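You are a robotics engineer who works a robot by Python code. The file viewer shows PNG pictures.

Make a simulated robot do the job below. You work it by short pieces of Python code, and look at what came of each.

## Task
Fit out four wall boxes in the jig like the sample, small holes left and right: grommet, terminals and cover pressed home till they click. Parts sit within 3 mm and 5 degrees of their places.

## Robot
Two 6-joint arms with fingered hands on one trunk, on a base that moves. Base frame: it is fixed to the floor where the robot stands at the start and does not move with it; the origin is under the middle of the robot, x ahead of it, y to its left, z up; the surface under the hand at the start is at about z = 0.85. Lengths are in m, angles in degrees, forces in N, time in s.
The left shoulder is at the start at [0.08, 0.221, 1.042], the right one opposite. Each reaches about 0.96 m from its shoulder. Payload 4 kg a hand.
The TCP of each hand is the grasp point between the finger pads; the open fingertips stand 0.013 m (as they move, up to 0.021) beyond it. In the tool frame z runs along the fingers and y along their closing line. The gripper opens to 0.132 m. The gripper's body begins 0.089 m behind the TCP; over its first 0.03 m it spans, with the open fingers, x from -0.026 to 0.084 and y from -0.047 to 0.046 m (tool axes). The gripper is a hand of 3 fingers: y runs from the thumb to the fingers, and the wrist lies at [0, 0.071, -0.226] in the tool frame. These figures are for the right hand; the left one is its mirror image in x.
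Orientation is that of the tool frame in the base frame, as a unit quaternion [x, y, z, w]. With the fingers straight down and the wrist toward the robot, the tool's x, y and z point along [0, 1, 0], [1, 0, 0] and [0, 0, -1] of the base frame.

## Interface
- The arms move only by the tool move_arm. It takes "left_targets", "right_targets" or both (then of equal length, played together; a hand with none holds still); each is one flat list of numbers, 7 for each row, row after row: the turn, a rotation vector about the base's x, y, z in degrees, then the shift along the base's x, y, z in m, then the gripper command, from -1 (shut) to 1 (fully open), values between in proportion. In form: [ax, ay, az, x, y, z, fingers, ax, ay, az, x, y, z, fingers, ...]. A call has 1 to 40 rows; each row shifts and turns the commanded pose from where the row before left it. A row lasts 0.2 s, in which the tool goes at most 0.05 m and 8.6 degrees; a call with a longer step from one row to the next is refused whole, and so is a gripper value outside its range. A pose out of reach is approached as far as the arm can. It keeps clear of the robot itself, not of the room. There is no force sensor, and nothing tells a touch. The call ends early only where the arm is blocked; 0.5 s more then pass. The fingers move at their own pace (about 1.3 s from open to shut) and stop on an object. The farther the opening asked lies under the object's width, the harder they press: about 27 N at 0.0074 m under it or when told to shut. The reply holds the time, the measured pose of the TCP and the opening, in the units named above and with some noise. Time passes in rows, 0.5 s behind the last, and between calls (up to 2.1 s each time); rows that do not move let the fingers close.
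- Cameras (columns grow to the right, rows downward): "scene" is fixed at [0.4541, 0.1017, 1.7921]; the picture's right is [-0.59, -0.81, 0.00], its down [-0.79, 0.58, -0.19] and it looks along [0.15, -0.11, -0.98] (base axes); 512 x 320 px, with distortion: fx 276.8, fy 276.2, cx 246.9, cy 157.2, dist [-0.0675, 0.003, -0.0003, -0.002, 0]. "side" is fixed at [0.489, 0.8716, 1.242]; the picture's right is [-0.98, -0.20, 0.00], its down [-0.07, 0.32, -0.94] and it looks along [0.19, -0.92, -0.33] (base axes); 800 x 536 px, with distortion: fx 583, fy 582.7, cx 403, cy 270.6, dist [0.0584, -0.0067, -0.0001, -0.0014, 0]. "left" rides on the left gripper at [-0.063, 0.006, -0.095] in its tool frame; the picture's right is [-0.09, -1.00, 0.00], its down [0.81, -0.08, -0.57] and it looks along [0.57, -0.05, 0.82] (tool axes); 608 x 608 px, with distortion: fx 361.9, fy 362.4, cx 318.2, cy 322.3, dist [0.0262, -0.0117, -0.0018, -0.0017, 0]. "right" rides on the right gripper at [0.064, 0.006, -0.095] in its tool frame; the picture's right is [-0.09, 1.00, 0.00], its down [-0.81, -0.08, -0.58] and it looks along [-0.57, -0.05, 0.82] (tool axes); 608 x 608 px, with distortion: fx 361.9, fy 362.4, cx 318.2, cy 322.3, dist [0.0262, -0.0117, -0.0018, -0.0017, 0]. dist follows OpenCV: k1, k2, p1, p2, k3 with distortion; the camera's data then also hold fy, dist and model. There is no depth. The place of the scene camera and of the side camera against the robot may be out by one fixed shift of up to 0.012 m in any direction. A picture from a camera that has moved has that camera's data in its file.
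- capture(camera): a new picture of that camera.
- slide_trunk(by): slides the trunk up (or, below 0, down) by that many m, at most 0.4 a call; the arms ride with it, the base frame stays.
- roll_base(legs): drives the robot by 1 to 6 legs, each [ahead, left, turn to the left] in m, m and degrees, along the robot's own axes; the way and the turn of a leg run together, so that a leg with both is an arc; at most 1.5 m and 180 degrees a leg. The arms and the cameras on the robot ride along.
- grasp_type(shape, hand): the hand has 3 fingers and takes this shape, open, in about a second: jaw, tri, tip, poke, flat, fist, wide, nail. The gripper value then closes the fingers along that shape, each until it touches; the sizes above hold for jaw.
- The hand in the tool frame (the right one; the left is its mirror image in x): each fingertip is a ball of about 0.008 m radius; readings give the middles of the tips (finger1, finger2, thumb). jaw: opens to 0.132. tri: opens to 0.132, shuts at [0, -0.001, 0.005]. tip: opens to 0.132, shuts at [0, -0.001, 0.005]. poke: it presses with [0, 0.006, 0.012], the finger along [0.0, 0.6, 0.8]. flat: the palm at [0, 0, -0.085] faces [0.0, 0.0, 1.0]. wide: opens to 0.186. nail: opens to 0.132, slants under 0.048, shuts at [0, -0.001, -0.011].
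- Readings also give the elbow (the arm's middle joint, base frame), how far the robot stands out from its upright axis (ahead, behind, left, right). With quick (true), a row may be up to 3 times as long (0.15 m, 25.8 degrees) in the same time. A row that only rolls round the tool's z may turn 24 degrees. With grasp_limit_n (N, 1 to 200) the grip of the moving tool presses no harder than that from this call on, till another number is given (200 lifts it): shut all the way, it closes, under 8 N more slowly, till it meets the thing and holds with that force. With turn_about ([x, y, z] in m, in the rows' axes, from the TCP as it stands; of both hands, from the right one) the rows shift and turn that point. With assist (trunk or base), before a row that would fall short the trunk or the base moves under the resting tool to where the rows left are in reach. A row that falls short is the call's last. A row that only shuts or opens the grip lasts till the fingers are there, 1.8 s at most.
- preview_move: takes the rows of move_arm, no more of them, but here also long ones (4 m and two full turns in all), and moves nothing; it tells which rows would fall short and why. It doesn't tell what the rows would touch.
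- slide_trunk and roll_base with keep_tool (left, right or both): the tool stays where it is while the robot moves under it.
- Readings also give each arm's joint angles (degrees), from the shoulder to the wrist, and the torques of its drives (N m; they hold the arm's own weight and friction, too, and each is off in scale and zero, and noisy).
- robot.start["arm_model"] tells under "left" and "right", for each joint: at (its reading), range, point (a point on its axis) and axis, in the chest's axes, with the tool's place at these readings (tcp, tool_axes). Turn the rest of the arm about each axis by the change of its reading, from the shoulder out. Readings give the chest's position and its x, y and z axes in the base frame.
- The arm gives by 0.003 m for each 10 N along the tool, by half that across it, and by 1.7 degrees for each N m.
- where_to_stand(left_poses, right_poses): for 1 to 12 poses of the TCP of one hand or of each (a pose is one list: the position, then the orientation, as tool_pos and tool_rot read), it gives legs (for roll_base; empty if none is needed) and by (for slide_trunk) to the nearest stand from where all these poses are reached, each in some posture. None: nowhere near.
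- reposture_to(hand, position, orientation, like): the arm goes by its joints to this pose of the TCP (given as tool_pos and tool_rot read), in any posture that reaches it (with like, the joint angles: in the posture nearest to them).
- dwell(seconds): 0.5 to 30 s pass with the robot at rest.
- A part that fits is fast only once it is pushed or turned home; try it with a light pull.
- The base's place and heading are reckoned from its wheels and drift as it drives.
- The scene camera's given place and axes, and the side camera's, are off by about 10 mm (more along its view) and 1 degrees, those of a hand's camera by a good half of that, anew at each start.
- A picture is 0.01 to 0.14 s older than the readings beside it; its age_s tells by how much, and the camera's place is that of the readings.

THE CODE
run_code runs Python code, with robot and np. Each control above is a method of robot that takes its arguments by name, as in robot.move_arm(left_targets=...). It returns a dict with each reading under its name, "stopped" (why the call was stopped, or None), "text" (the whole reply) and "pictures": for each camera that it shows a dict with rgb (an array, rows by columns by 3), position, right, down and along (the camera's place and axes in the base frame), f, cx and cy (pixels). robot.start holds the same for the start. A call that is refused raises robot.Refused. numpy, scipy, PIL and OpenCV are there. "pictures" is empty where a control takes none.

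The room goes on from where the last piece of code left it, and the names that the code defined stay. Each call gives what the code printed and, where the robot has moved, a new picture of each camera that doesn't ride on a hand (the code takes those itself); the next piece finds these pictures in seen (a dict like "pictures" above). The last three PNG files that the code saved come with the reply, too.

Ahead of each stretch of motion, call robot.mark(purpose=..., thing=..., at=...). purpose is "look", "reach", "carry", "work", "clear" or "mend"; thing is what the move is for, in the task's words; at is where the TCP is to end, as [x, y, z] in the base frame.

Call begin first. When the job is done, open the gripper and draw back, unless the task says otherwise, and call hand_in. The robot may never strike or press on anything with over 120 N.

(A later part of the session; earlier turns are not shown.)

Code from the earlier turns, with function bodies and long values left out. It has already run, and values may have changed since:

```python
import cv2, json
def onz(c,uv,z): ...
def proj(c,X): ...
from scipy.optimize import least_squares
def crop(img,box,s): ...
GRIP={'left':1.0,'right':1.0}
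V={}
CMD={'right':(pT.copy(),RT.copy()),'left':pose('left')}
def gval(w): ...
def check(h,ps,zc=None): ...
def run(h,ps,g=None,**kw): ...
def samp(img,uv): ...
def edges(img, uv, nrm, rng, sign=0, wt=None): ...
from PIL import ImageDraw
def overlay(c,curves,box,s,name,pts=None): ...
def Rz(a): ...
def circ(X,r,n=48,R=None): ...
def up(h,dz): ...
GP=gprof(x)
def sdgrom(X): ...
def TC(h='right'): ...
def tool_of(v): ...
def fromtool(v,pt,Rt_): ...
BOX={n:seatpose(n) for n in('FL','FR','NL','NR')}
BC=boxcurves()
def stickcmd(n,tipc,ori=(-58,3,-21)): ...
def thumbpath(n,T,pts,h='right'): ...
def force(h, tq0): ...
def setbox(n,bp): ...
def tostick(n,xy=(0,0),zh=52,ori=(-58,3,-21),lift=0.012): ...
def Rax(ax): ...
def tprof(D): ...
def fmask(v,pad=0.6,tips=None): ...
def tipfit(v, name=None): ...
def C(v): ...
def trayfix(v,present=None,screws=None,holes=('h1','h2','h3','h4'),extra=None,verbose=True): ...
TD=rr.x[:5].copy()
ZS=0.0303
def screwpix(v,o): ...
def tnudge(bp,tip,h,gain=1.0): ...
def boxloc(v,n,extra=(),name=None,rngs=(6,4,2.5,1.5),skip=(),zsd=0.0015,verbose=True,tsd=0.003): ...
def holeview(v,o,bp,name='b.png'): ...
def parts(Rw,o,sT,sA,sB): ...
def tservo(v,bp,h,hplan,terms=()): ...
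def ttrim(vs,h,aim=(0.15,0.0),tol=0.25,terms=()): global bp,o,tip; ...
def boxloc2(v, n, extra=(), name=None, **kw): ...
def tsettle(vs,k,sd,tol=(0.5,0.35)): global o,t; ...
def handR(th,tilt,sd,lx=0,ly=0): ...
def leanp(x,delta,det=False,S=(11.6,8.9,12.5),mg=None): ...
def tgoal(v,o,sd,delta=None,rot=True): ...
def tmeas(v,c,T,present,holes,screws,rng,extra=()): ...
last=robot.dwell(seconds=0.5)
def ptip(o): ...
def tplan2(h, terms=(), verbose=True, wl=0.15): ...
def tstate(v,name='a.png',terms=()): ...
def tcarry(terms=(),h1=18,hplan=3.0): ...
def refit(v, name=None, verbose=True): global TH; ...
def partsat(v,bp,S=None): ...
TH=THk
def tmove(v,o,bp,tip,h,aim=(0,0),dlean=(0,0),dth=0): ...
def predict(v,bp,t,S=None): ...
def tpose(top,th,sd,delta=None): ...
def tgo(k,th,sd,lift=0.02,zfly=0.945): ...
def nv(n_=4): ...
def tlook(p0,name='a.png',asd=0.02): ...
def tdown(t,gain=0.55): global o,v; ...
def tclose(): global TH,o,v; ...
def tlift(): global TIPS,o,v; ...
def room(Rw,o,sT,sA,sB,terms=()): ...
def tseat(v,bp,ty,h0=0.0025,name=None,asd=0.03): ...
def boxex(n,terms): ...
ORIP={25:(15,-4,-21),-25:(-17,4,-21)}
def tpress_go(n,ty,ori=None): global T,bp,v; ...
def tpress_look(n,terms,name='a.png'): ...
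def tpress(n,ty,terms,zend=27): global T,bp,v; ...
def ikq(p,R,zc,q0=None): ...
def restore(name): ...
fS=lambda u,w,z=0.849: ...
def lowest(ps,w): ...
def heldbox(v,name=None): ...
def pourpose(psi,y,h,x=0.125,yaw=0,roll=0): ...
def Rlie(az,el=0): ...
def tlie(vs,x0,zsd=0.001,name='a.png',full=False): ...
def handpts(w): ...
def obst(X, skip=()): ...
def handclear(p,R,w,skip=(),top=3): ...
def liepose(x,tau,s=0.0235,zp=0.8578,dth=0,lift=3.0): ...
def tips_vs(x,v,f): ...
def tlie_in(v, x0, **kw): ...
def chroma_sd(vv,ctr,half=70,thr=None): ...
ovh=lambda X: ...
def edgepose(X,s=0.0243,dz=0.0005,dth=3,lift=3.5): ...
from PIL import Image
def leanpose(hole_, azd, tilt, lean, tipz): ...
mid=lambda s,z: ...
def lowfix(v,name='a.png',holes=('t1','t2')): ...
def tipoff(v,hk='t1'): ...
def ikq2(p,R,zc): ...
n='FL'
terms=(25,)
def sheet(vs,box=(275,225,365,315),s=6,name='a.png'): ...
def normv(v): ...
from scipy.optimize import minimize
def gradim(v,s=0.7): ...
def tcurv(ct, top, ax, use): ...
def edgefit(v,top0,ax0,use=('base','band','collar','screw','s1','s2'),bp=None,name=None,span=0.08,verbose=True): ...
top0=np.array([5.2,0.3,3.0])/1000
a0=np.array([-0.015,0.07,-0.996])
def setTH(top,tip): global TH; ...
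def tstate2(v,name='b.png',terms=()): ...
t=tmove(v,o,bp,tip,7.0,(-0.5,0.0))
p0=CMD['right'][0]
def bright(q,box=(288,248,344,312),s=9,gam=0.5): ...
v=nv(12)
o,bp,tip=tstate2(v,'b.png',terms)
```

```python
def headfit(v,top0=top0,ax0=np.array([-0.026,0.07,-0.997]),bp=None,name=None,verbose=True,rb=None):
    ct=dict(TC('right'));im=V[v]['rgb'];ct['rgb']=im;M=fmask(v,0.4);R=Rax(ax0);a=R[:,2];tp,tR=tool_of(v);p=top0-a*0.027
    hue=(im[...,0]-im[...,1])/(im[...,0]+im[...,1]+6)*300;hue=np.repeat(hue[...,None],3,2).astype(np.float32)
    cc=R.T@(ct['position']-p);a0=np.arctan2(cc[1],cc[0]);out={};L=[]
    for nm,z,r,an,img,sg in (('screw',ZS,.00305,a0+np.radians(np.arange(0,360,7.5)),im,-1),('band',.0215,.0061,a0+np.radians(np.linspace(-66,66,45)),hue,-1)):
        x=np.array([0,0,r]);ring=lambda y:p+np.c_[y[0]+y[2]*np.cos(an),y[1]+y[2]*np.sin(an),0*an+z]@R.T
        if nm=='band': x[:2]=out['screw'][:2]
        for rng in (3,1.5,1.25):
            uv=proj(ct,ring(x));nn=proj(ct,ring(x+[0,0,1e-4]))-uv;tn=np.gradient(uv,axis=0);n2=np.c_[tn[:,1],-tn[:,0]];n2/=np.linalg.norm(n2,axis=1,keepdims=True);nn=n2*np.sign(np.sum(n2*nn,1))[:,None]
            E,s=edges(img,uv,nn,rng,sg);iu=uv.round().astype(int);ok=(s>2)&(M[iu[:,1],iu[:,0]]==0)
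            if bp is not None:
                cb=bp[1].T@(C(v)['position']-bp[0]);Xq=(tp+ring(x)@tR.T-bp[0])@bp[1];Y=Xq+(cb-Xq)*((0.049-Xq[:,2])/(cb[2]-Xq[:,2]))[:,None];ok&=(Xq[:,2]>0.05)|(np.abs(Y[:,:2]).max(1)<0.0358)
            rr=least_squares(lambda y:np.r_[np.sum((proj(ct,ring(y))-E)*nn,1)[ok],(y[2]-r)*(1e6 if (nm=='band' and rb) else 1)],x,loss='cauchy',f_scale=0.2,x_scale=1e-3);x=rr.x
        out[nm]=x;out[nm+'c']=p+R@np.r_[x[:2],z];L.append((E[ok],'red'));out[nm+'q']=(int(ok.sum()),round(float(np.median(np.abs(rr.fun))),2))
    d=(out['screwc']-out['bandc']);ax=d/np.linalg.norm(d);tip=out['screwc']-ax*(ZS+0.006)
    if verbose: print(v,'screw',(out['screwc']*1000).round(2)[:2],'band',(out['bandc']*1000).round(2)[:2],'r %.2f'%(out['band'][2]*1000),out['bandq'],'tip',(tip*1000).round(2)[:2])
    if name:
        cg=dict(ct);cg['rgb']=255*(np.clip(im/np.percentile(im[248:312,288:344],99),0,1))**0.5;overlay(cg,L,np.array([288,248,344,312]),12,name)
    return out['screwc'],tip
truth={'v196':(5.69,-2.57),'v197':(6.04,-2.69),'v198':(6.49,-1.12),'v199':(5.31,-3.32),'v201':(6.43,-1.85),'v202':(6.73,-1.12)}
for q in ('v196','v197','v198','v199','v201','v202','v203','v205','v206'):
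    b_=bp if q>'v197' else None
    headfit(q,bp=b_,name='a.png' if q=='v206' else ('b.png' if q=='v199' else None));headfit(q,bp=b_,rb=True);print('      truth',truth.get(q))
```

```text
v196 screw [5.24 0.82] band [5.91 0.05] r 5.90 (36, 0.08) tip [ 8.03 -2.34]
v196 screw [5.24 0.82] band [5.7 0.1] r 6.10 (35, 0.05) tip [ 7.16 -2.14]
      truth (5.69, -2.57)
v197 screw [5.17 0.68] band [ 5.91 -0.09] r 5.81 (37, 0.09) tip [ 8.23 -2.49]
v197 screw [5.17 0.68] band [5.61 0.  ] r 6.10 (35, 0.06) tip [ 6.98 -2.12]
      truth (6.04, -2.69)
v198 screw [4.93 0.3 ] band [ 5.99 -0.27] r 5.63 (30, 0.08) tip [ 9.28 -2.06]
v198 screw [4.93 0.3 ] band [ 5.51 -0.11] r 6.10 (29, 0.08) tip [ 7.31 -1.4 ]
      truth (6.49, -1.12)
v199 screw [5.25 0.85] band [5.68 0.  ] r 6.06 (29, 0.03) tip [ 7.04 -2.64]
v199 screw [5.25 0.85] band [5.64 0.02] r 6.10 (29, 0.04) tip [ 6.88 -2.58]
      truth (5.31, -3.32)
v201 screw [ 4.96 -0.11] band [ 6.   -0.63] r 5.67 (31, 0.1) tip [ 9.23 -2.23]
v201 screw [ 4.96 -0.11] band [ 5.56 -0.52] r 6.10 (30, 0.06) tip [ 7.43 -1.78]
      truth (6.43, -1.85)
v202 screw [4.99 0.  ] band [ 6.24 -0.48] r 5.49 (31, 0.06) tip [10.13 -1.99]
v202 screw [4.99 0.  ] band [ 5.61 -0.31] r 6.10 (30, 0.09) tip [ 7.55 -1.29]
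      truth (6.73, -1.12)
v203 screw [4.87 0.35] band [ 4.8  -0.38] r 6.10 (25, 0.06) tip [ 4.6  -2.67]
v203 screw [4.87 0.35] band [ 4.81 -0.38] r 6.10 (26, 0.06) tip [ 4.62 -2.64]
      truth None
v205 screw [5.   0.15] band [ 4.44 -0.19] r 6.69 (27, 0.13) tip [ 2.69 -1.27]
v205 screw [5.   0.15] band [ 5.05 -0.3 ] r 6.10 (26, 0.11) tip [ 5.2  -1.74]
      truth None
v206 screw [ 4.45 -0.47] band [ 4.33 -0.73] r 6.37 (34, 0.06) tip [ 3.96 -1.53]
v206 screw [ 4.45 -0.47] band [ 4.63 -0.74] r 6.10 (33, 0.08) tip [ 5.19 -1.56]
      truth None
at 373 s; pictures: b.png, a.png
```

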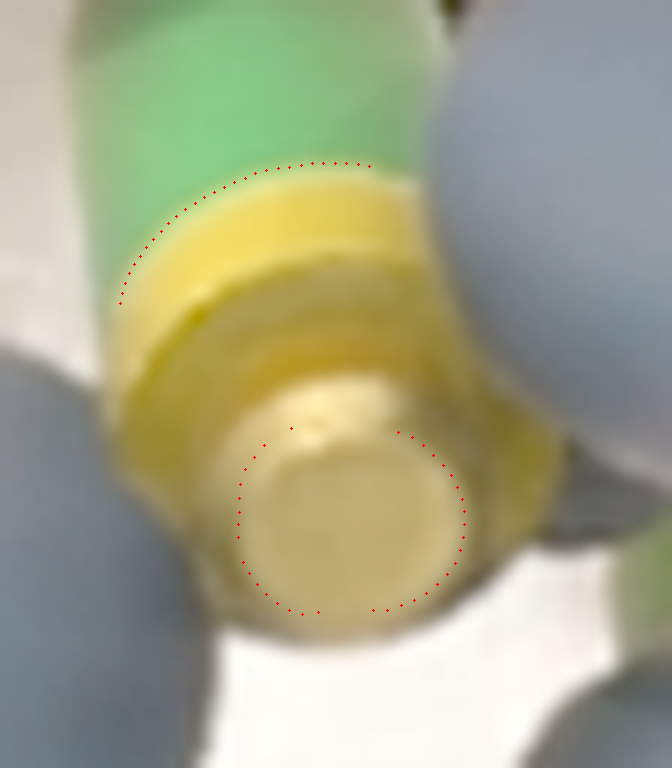

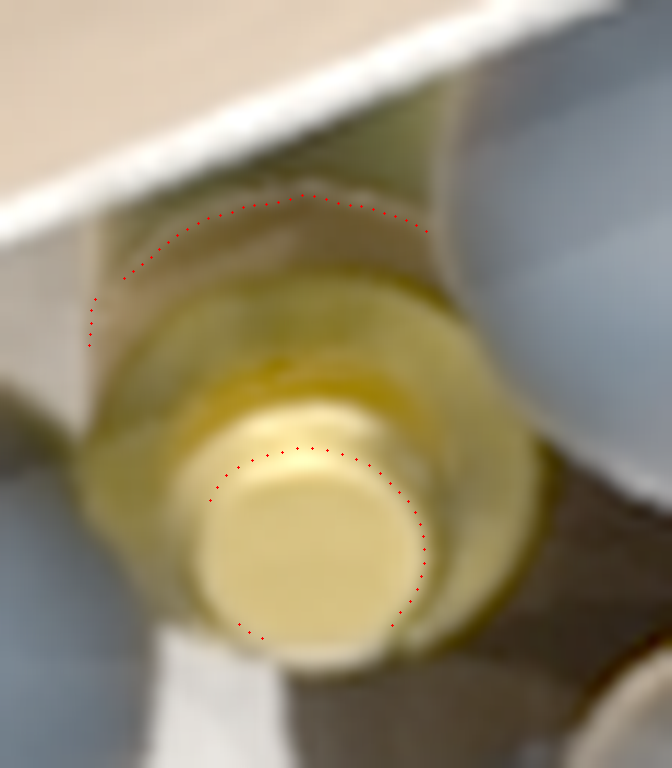

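```python
print([(nm,len(X)) for nm,X,d_ in BC])
a_=V['v205']['rgb'];b_=V['v206']['rgb'];im=np.stack([a_.mean(2),b_.mean(2),b_.mean(2)],-1);crop(im,(200,170,480,480),4).save('a.png')
```

```text
[('hC', 48), ('hL', 20), ('hR', 20), ('lF', 16), ('lN', 16), ('rim', 24), ('rim', 24), ('rim', 24), ('rim', 24)]
at 373 s; pictures: a.png
```

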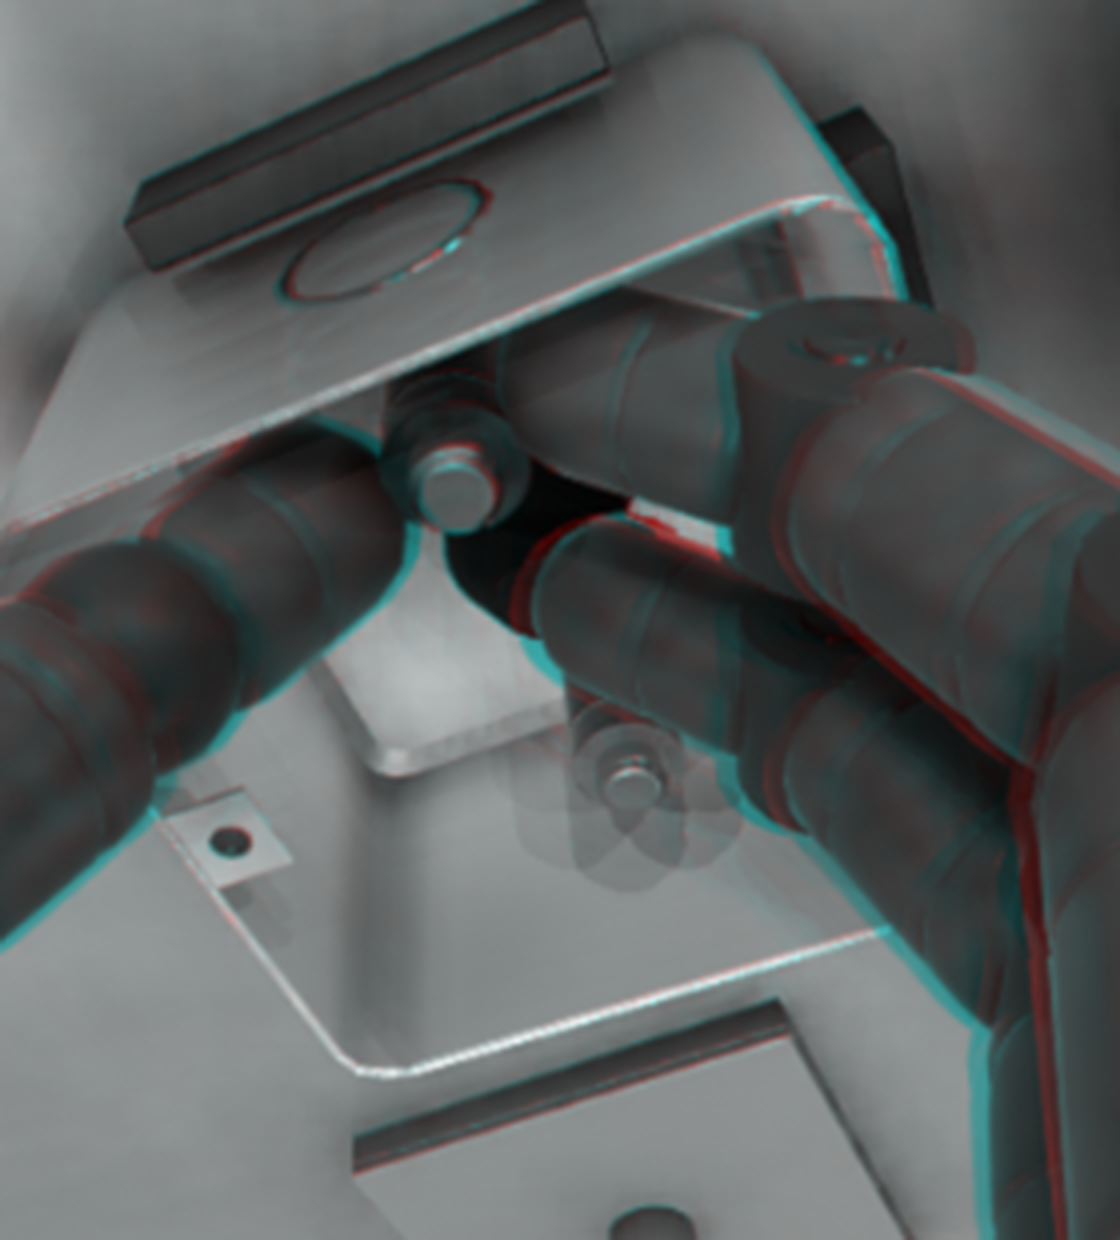

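```python
for q in ('v150','v153','v154','v155','v205','v206'):
    print(q);tipfit(q)
keep=BOX['FL']
for q in ('v152','v153','v154','v155'):
    b_=boxloc2(q,'FL',boxex('FL',[25]));tp,tR=tool_of(q);print('   tcp',(b_[1].T@(tp-b_[0])*1000).round(2))
Image.fromarray(np.hstack([np.array(crop(np.stack([V[a]['rgb'].mean(2),V[b]['rgb'].mean(2),V[b]['rgb'].mean(2)],-1),(200,170,480,480),3)) for a,b in (('v153','v154'),('v154','v155'))])).save('a.png')
```

```text
v150
   tips A,B,T (y,z) [[10.55, 3.33], [11.4, 5.76], [-13.16, 3.42]] read [ 10.   11.1 -13.3]
v153
   tips A,B,T (y,z) [[10.25, 3.74], [11.36, 5.63], [-13.1, 3.85]] read [ 10.   11.1 -13.3]
v154
   tips A,B,T (y,z) [[10.62, 3.09], [11.66, 5.35], [-13.81, 3.42]] read [ 10.   11.1 -13.7]
v155
   tips A,B,T (y,z) [[12.18, 3.65], [12.26, 5.2], [-15.62, 3.14]] read [ 12.4  11.7 -14.8]
v205
   tips A,B,T (y,z) [[10.79, 4.66], [10.96, 6.42], [-12.84, 4.27]] read [ 10.9  10.7 -12.6]
v206
   tips A,B,T (y,z) [[11.75, 3.58], [12.86, 6.44], [-13.07, 6.74]] read [ 12.2  12.8 -12.6]
v152 FL box moved (box axes) [-0.23 -1.34  0.29] yaw -0.24 tilt [-0.09 -0.05] score 1435
   tcp [-0.12 16.83 44.98]
v153 FL box moved (box axes) [-0.48 -0.14 -0.45] yaw -0.22 tilt [-0.07 -0.17] score 1429
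   tcp [ 0.72 17.46 43.86]
v154 FL box moved (box axes) [-0.65 -0.2  -0.42] yaw -0.15 tilt [-0.06 -0.16] score 1474
   tcp [ 0.95 17.83 43.84]
v155 FL box moved (box axes) [-0.69 -0.21 -0.4 ] yaw -0.16 tilt [-0.07 -0.16] score 1116
   tcp [ 1.01 17.76 44.02]
at 373 s; pictures: a.png
```

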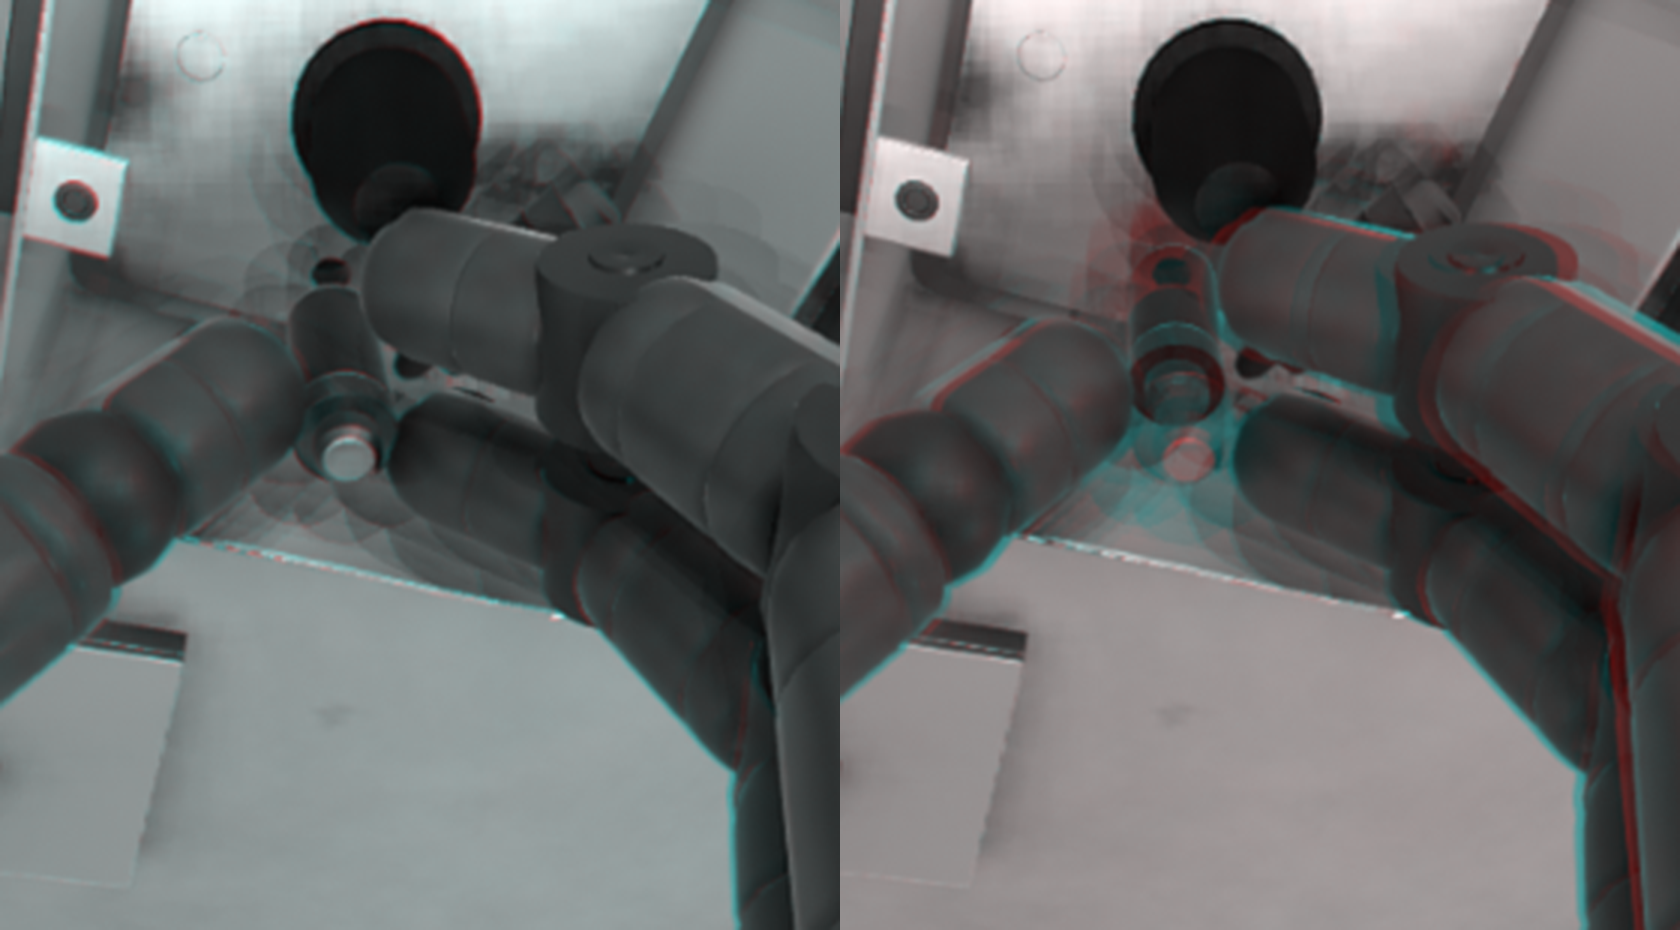

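```python
run('right',[CMD['right']],gval(0.0130))
v=nv(8);bp=boxloc2(v,n,boxex(n,[25,-25]))
c=C(v);cg=dict(c);cg['rgb']=255*(np.clip(c['rgb']/200,0,1))**0.6
hp=bp[0]+bp[1]@[0,-0.025,0]
overlay(cg,[(proj(c,circ(hp+[0,0,0.003+ZS],0.00305,24)),'red'),(proj(c,circ(hp+[0,0,0.003+0.0269],0.0061,40)),'cyan')],np.array([250,220,390,360]),7,'a.png')
```

```text
stopped: None | t 373.7 | right [0.5671, 0.0584, 0.9094] [-0.465, 0.885, 0.014, -0.005] open 0.0122 q [-36.0, 26.4, 0.0, 55.8, -37.9, -71.7, -100.3] chest [0.0023, 0.0018, 1.5416]
   meas-cmd mm [ 2.8 -1.8  1.2] deg [-0.33 -0.1   0.32] tq [-0.66, 14.02, -1.45, 5.42, -0.16, -0.19, -0.14]
v207 FL box moved (box axes) [ 7.35  2.88 -0.33] yaw 6.01 tilt [-0.01  0.01] score 690
at 374 s; pictures: scene, side, a.png
```

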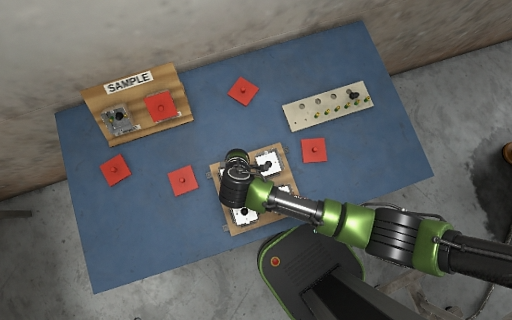

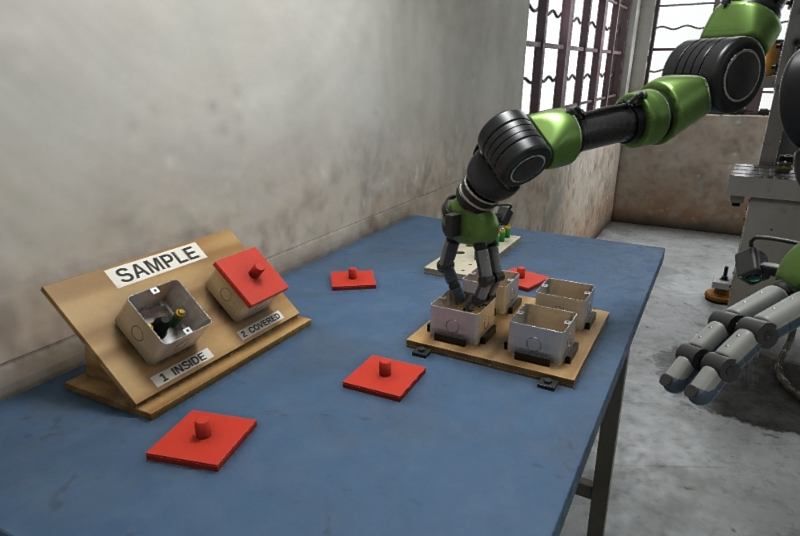

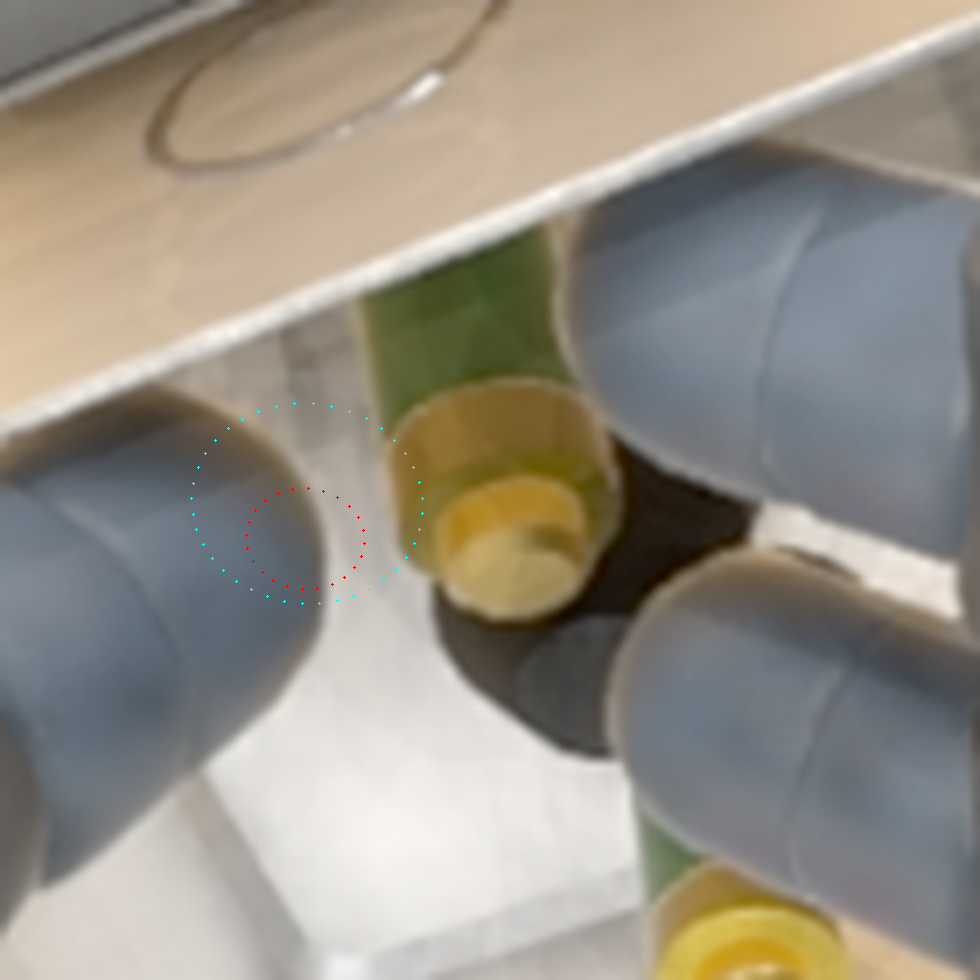

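```python
keep=BOX['FL'];bp6=boxloc2('v206',n,boxex(n,[25])+[(tprof(TD),*fromtool('v206',*TH))]);BOX['FL']=(bp6[0],bp6[1])
bp=boxloc(v,n,boxex(n,[25])+[(tprof(TD),*fromtool('v206',*TH))],'b.png',rngs=(3,2,1.5));BOX['FL']=keep
tp,tR=tool_of(v);print('tcp',bp[1].T@(tp-bp[0])*1000,'cam',bp[1].T@(C(v)['position']-bp[0])*1000)
def freefit(v,bp,base0,ax0,use=('band','collar','screw','s1','s2'),name=None,starts=None,pen=None):
    # terminal pose in box axes (mm) from its outline; pen(base,axis) adds a prior
    c=C(v);gx,gy=gradim(v);M=fmask(v,0.3)
    def P(x): a=np.array([x[3],x[4],1.]);a/=np.linalg.norm(a);return bp[0]+bp[1]@x[:3]/1000,bp[1]@a
    def vis(x):
        top,a=P(x);o_={};H=cv2.convexHull(proj(c,np.r_[circ(top+a*0.0005,0.004,24,Rax(a)),circ(top+a*0.0033,0.0038,24,Rax(a))]).astype(np.float32))
        for k_,(X,X2) in tcurv(c,top,a,use).items():
            uv=proj(c,X);iu=np.clip(uv.round().astype(int),0,607);ok=M[iu[:,1],iu[:,0]]==0
            if k_=='collar': ok&=np.array([cv2.pointPolygonTest(H,(float(a_),float(b_)),True)<-1 for a_,b_ in uv])
            cb=bp[1].T@(c['position']-bp[0]);Xq=(X-bp[0])@bp[1];Y=Xq+(cb-Xq)*((0.049-Xq[:,2])/(cb[2]-Xq[:,2]))[:,None];ok&=(Xq[:,2]>0.05)|(np.abs(Y[:,:2]).max(1)<0.0355);o_[k_]=ok
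        return o_
    ax0=np.array(ax0,float);ax0/=np.linalg.norm(ax0);x=np.r_[np.array(base0)+27*ax0,ax0[:2]/ax0[2]];OK=vis(x)
    def sc(x):
        s=0
        for k_,(X,X2) in tcurv(c,*P(x),use).items():
            uv=proj(c,X);tn=np.gradient(uv,axis=0);nn=np.c_[tn[:,1],-tn[:,0]];nn/=np.linalg.norm(nn,axis=1,keepdims=True)+1e-9;ok=OK[k_]
            if ok.sum(): g=samp(gx,uv[ok])*nn[ok,:1]+samp(gy,uv[ok])*nn[ok,1:];s+=np.log1p(np.linalg.norm(g,axis=1)/4).sum()
        a=np.array([x[3],x[4],1.]);a/=np.linalg.norm(a)
        return -s+(pen(x[:3]-27*a,a) if pen else 0)
    S_=np.array([.4,.4,.8,.04,.04]);rg=np.random.default_rng(0);res=[]
    for it in range(2):
        for j in range(12):
            x0=x+(rg.normal(size=5)*S_*(1.5 if it==0 else 0.5) if j else 0);r=minimize(lambda y:sc(x0+y*S_),np.zeros(5),method='Nelder-Mead',options=dict(initial_simplex=np.r_[[np.zeros(5)],np.eye(5)],xatol=0.03,fatol=0.02));res.append((r.fun,x0+r.x*S_))
        res.sort(key=lambda r:r[0]);x=res[0][1];OK=vis(x);best=res[0][0];res=[]
    a=np.array([x[3],x[4],1.]);a/=np.linalg.norm(a);print(v,'top',x[:3].round(2),'axis',a.round(3),'lean %.1f'%np.degrees(np.arccos(a[2])),'base',(x[:3]-27*a).round(2),'tip',(x[:3]-33.9*a).round(2),'score %.1f'%-best)
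    if name:
        cg=dict(c);cg['rgb']=255*(np.clip(c['rgb']/200,0,1))**0.6;m=proj(c,P(x)[0])[0].astype(int);overlay(cg,[(proj(c,X)[OK[k_]],'red') for k_,(X,X2) in tcurv(c,*P(x),use).items()],np.r_[m-50,m+50],8,name)
    return x[:3]-27*a,a
# first guess: screw top on its ray, pin tip on the floor
c=C(v);uvS=np.array([250+513/7,220+578/7]);print(uvS)
for z in (30,32,34,36): print(z,bp[1].T@(onz(c,uvS,bp[0][2]+z/1000).ravel()-bp[0])*1000)
print(GP)
```

```text
v206 FL box moved (box axes) [ 0.2  -3.91 -0.46] yaw -0.30 tilt [-0.    0.04] score 457
v207 FL box shift [ 0.1  -0.   -0.13] yaw -0.00 tilt [-0.03 -0.03] {'lF': (16, 0.07), 'rim': (32, 0.01)}
tcp [  0.8725 -18.6208  45.5837] cam [-23.2108 -78.0782 146.6614]
[323.2857 302.5714]
30 [ 1.5563 -9.1874 29.9887]
32 [  1.1319 -10.3678  31.9878]
34 [  0.7076 -11.5482  33.9869]
36 [  0.2832 -12.7286  35.986 ]
[(np.float64(0.012433687345797563), 0), (np.float64(0.012433687345797563), np.float64(0.0024691065064026876)), (np.float64(0.00988100296887164), np.float64(0.0025691065064026874)), (np.float64(0.00988100296887164), np.float64(0.017689281790839784)), (np.float64(0.004944105490106531), np.float64(0.02769591957001945))]
at 374 s; pictures: b.png
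```

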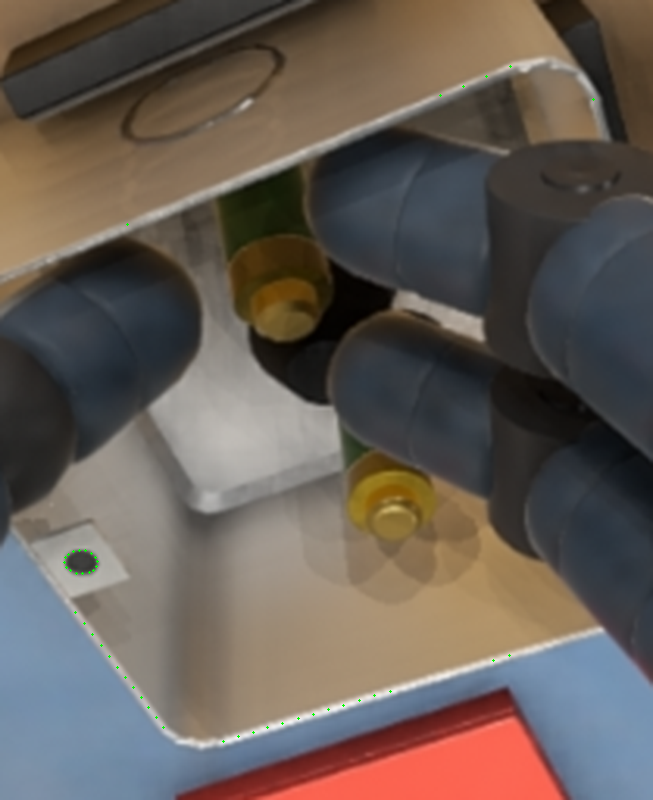

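```python
for zz in (31,33,35):
    S0=bp[1].T@(onz(c,uvS,bp[0][2]+zz/1000).ravel()-bp[0])*1000;a_=np.array([0.03,0.42,0.9]);a_/=np.linalg.norm(a_);b0=S0-a_*30.3
    zt=(b0+27*a_)[2]
    B_,A_=freefit(v,bp,b0,a_,name='a.png' if zz==33 else None,pen=lambda b,a:((b+27*a)[2]-zt)**2*20)
    ss=np.linspace(0,27,55);print('    gap to grommet %.2f'%(sdgrom(B_+ss[:,None]*A_-[0,0,1.3]).min()-6.1),'rim low %.2f'%(B_[2]-6.1*np.hypot(*A_[:2])))
```

```text
v207 top [  0.93 -10.53  27.95] axis [0.015 0.469 0.883] lean 28.0 base [  0.52 -23.18   4.1 ] tip [  0.41 -26.42  -1.99] score 215.5
    gap to grommet -1.59 rim low 1.24
v207 top [  0.53 -12.15  30.05] axis [0.047 0.409 0.911] lean 24.3 base [ -0.74 -23.19   5.45] tip [ -1.06 -26.02  -0.84] score 213.1
    gap to grommet 0.39 rim low 2.94
v207 top [  0.09 -13.25  32.  ] axis [0.08  0.481 0.873] lean 29.2 base [ -2.06 -26.23   8.43] tip [ -2.61 -29.55   2.4 ] score 211.9
    gap to grommet 2.62 rim low 5.45
at 374 s; pictures: a.png
```

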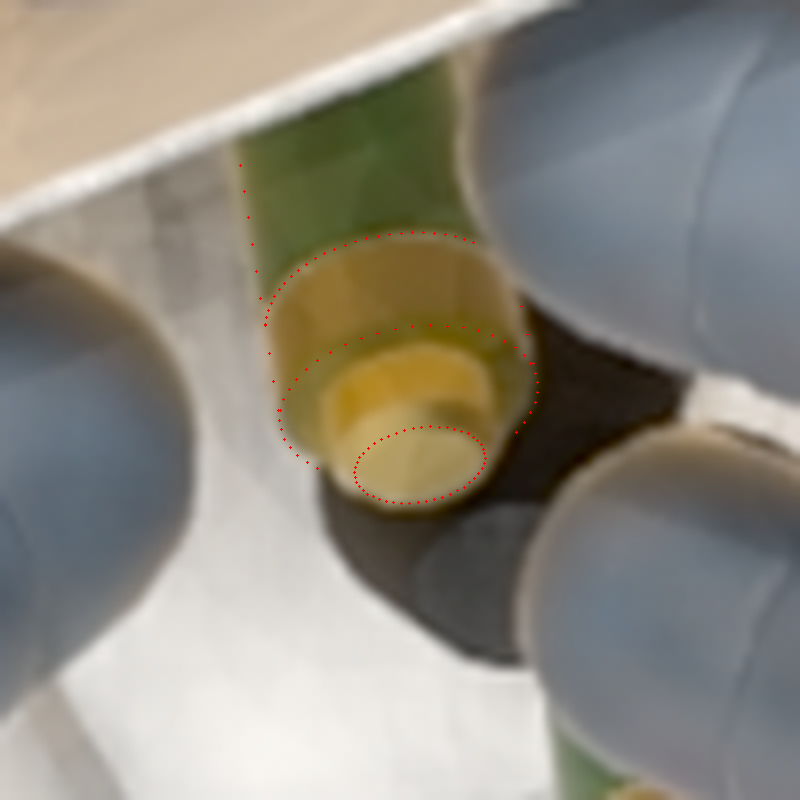

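```python
setbox(n,(BOX[n][0],bp[1]));ori=ORIP[-25];tgt=(0.7,-6.5)
ps0=[up('right',z) for z in (0.0015,0.004)];c0=CMD['right'];CMD['right']=ps0[-1]
ps,gs,cl=tostick(n,tgt,62,ori,lift=0.013);CMD['right']=c0
ps=ps0+ps+[stickcmd(n,(*tgt,55),ori),stickcmd(n,(*tgt,51),ori)];gs=[GRIP['right']]*2+gs+[1,1]
print(len(ps),cl.min(1).round(1));assert cl[1:].min()>2.5
assert check('right',ps+[stickcmd(n,(0,-24,26),ori)])<1e-3
robot.mark(purpose='mend',thing='terminal',at=list(map(float,ps[-1][0])))
run('right',ps,gs,grasp_limit_n=200)
v,bp,T=tpress_look(n,(25,),'b.png')
B_,A_=freefit(v,bp,(-0.5,-23.2,5.1),(0.04,0.42,0.906),use=('base','band','collar','screw','s1','s2'),name='a.png',pen=lambda b,a:((b+27*a)[2]-29.6)**2*2)
```

```text
13 [ 1.1  5.5 13.2 17.3 20.9 22.7 23.9 23.9 21.8]
ik err 0.0000 min [ -37.   26.   53.  -38.  -86. -109.] max [ -36.   32.   60.  -19.  -72. -100.]
stopped: None | t 376.9 | right [0.5177, 0.1134, 0.9453] [-0.457, 0.87, 0.141, -0.119] open 0.1319 q [-36.7, 32.0, 0.0, 54.0, -19.7, -83.7, -108.4] chest [0.0025, 0.0019, 1.5416]
   meas-cmd mm [ 3.1 -0.1  0.3] deg [-0.51  0.11 -0.13] tq [-0.45, 16.87, -1.38, 6.39, -0.2, 0.08, -0.01]
v208 FL box moved (box axes) [ 0.17 -3.04 -0.82] yaw -0.14 tilt [0.   0.42] score 964
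   thumb ball in box [ 2.43 -3.84 51.36]
v208 top [  0.31 -12.35  30.2 ] axis [0.018 0.395 0.919] lean 23.3 base [ -0.18 -23.01   5.4 ] tip [ -0.31 -25.74  -0.94] score 390.8
at 377 s; pictures: scene, side, b.png, a.png
```

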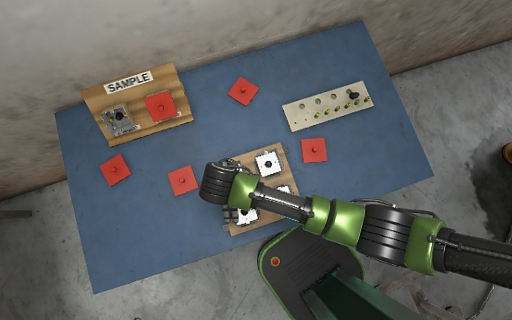

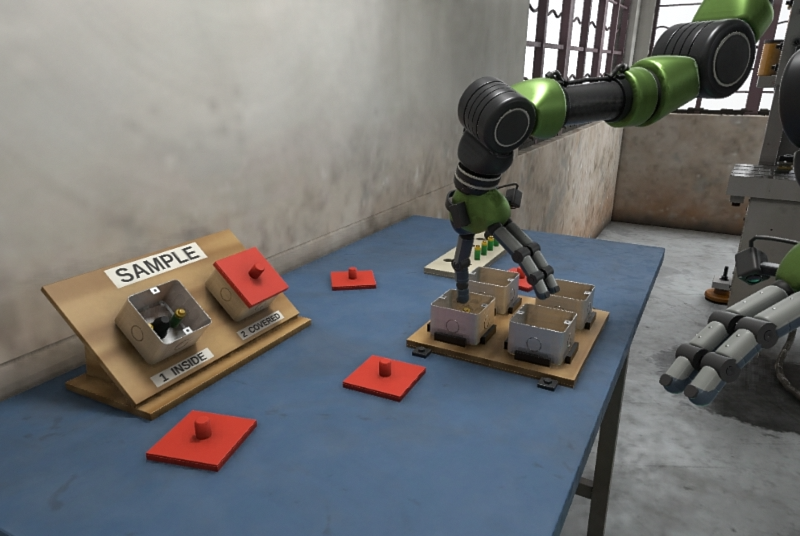

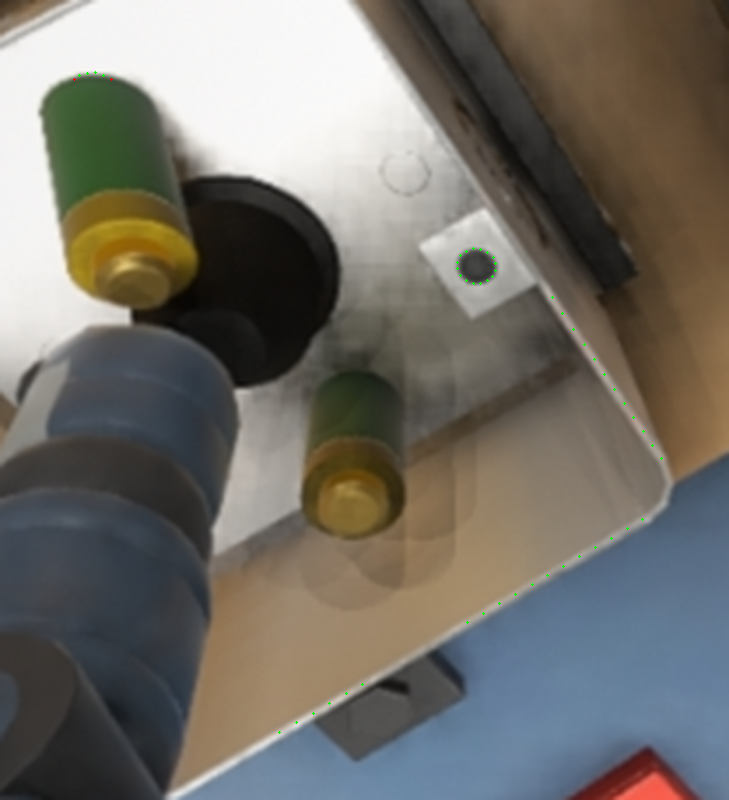

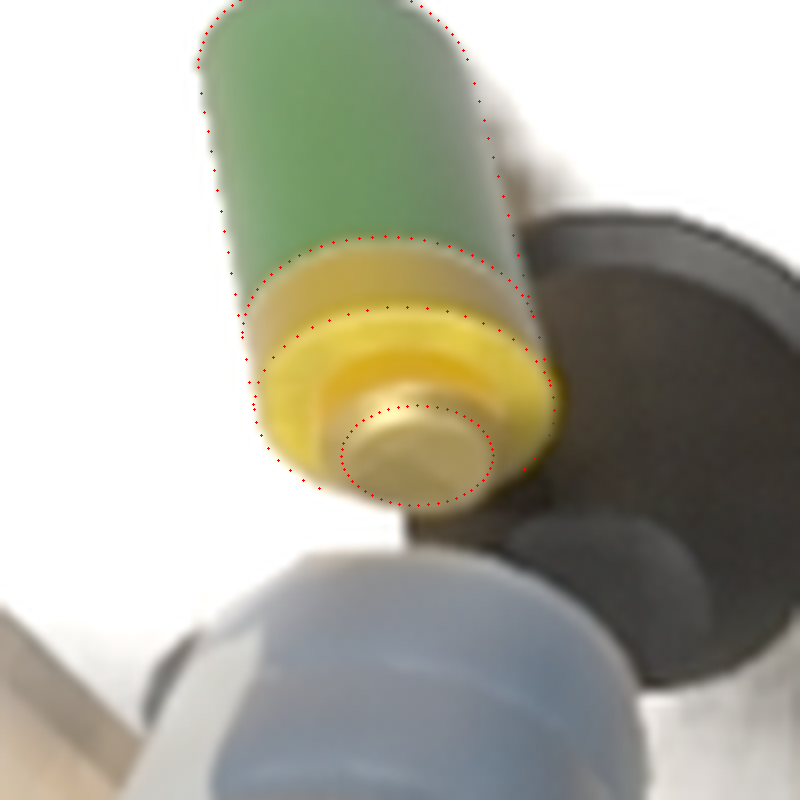

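```python
tq0=np.array(last['right_joint torques']);T0_=T.copy();c0=CMD['right']
ps=thumbpath(n,T,[(0.8,-5.2,47.5),(0.4,-6.0,44.5),(0.3,-7.0,42),(0.2,-8.0,40),(0.2,-9.5,39.3),(0.1,-12,39.6),(0.1,-14,39.8)])
robot.mark(purpose='mend',thing='terminal',at=list(map(float,ps[-1][0])))
run('right',ps);print('force',force('right',tq0))
v,bp,T=tpress_look(n,(25,),'b.png')
B_,A_=freefit(v,bp,(-0.2,-24,5.1),(0.0,0.26,0.96),use=('base','band','collar','s1','s2'),name='a.png',pen=lambda b,a:((b-6.9*a)[1]+25.5)**2*2)
```

```text
stopped: None | t 378.7 | right [0.5123, 0.1044, 0.934] [-0.457, 0.87, 0.141, -0.119] open 0.1321 q [-36.2, 30.2, 0.0, 55.1, -19.7, -82.8, -108.6] chest [0.0025, 0.0017, 1.5415]
   meas-cmd mm [ 2.8 -0.1  0.6] deg [-0.51  0.11 -0.13] tq [0.01, 16.54, -1.53, 6.48, -0.06, 0.01, -0.05]
force [ 0.0291  0.7946 -0.1521]
v209 FL box moved (box axes) [-0.02  2.18 -6.14] yaw -0.16 tilt [-0.   -0.04] score 752
   thumb ball in box [ -0.78 -19.43  46.6 ]
v209 top [ 25.88   0.74 -44.71] axis [0.302 0.769 0.563] lean 55.7 base [ 17.74 -20.03 -59.91] tip [ 15.65 -25.34 -63.8 ] score 85.3
at 379 s; pictures: scene, side, b.png, a.png
```

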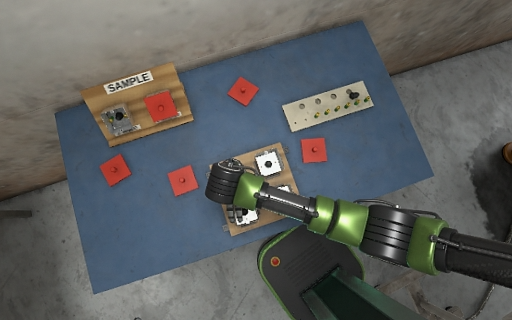

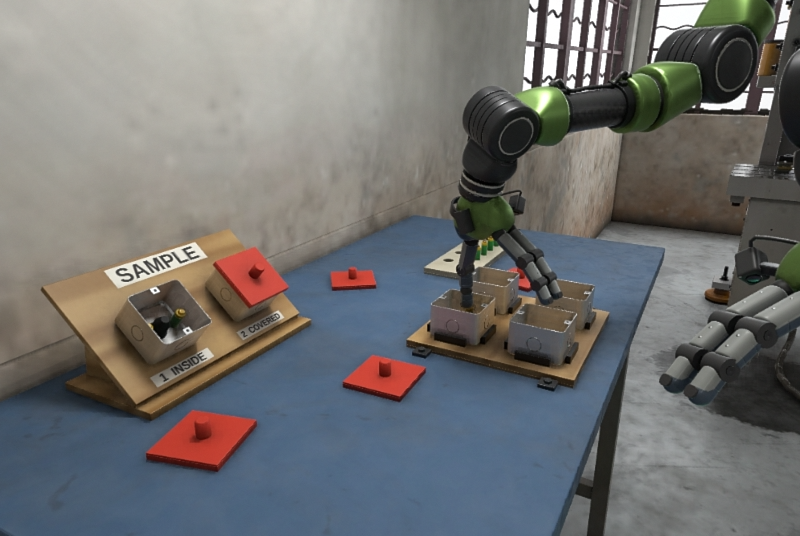

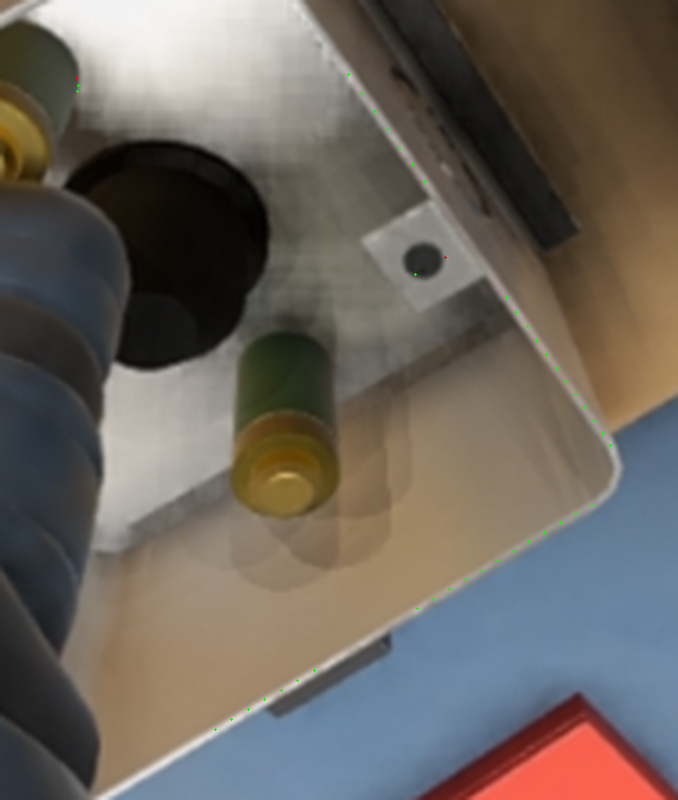

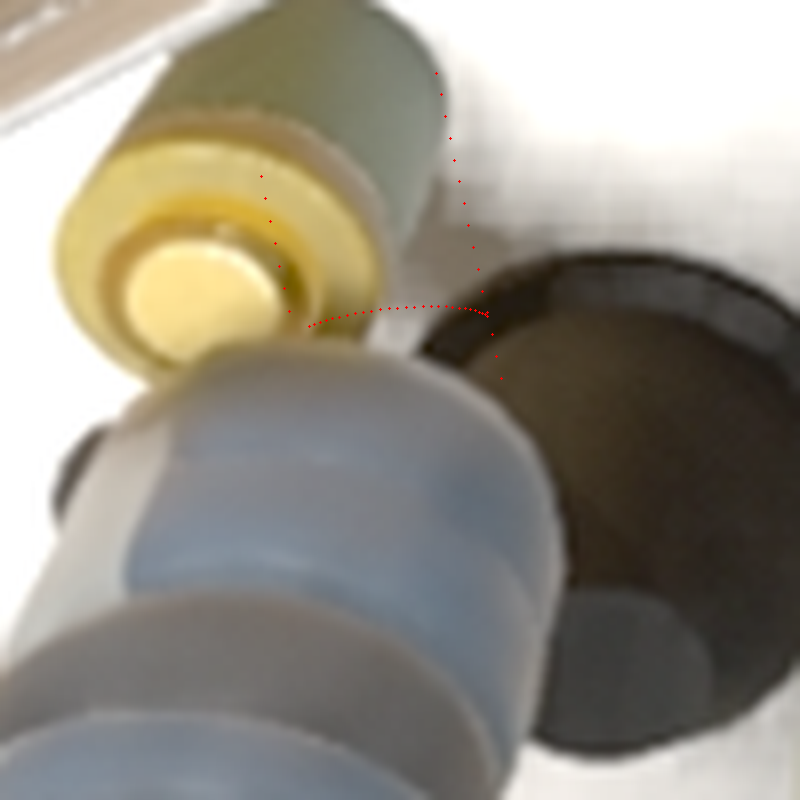

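```python
def boxnear(v,bp0,ex,name=None,rngs=(4,2.5,1.5),**kw):
    keep=BOX[n];BOX[n]=(bp0[0],Rz(np.degrees(np.arctan2(bp0[1][1,0],bp0[1][0,0]))));b_=boxloc(v,n,ex,name,rngs=rngs,**kw);BOX[n]=keep;return b_
bp8=boxloc2('v208',n,boxex(n,(25,)))
bp=boxnear(v,bp8,boxex(n,(25,-25)),'b.png',skip=('hR',));tp,tR=tool_of(v);T=bp[1].T@(tp+tR@np.array([0,-0.0749,0.004])-bp[0])*1000;print(T)
tseat(v,bp,25,0.002)
for b0,a0_ in (((0,-25,3),(0,0,1)),((0.5,-25,4.5),(0.1,0,1))):
    B_,A_=freefit(v,bp,b0,a0_,use=('base','band','collar','screw','s1','s2'),name='a.png',pen=lambda b,a:(((b-(b[2]-0.5)/a[2]*a)[:2]-[0,-25])**2).sum()*3)
```

```text
v208 FL box moved (box axes) [ 0.17 -3.04 -0.82] yaw -0.14 tilt [0.   0.42] score 964
v209 FL box shift [-1.05 -0.22  2.03] yaw -0.22 tilt [-0.9  -0.02] {'lN': (16, 0.08), 'rim': (41, 0.07)}
[  0.2024 -14.3145  39.0349]
v209 terminal at y 25 base height 0.57 lean [ 0.2 -2. ] off [0.01 1.66] res 0.13 n 70
v209 top [  0.01 -24.35  28.43] axis [ 0.004 -0.012  1.   ] lean 0.8 base [ -0.1  -24.01   1.43] tip [ -0.12 -23.92  -5.47] score 313.3
v209 top [  1.59 -23.35  29.25] axis [0.071 0.033 0.997] lean 4.5 base [ -0.31 -24.24   2.33] tip [ -0.8  -24.47  -4.55] score 222.1
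at 379 s; pictures: b.png, a.png
```

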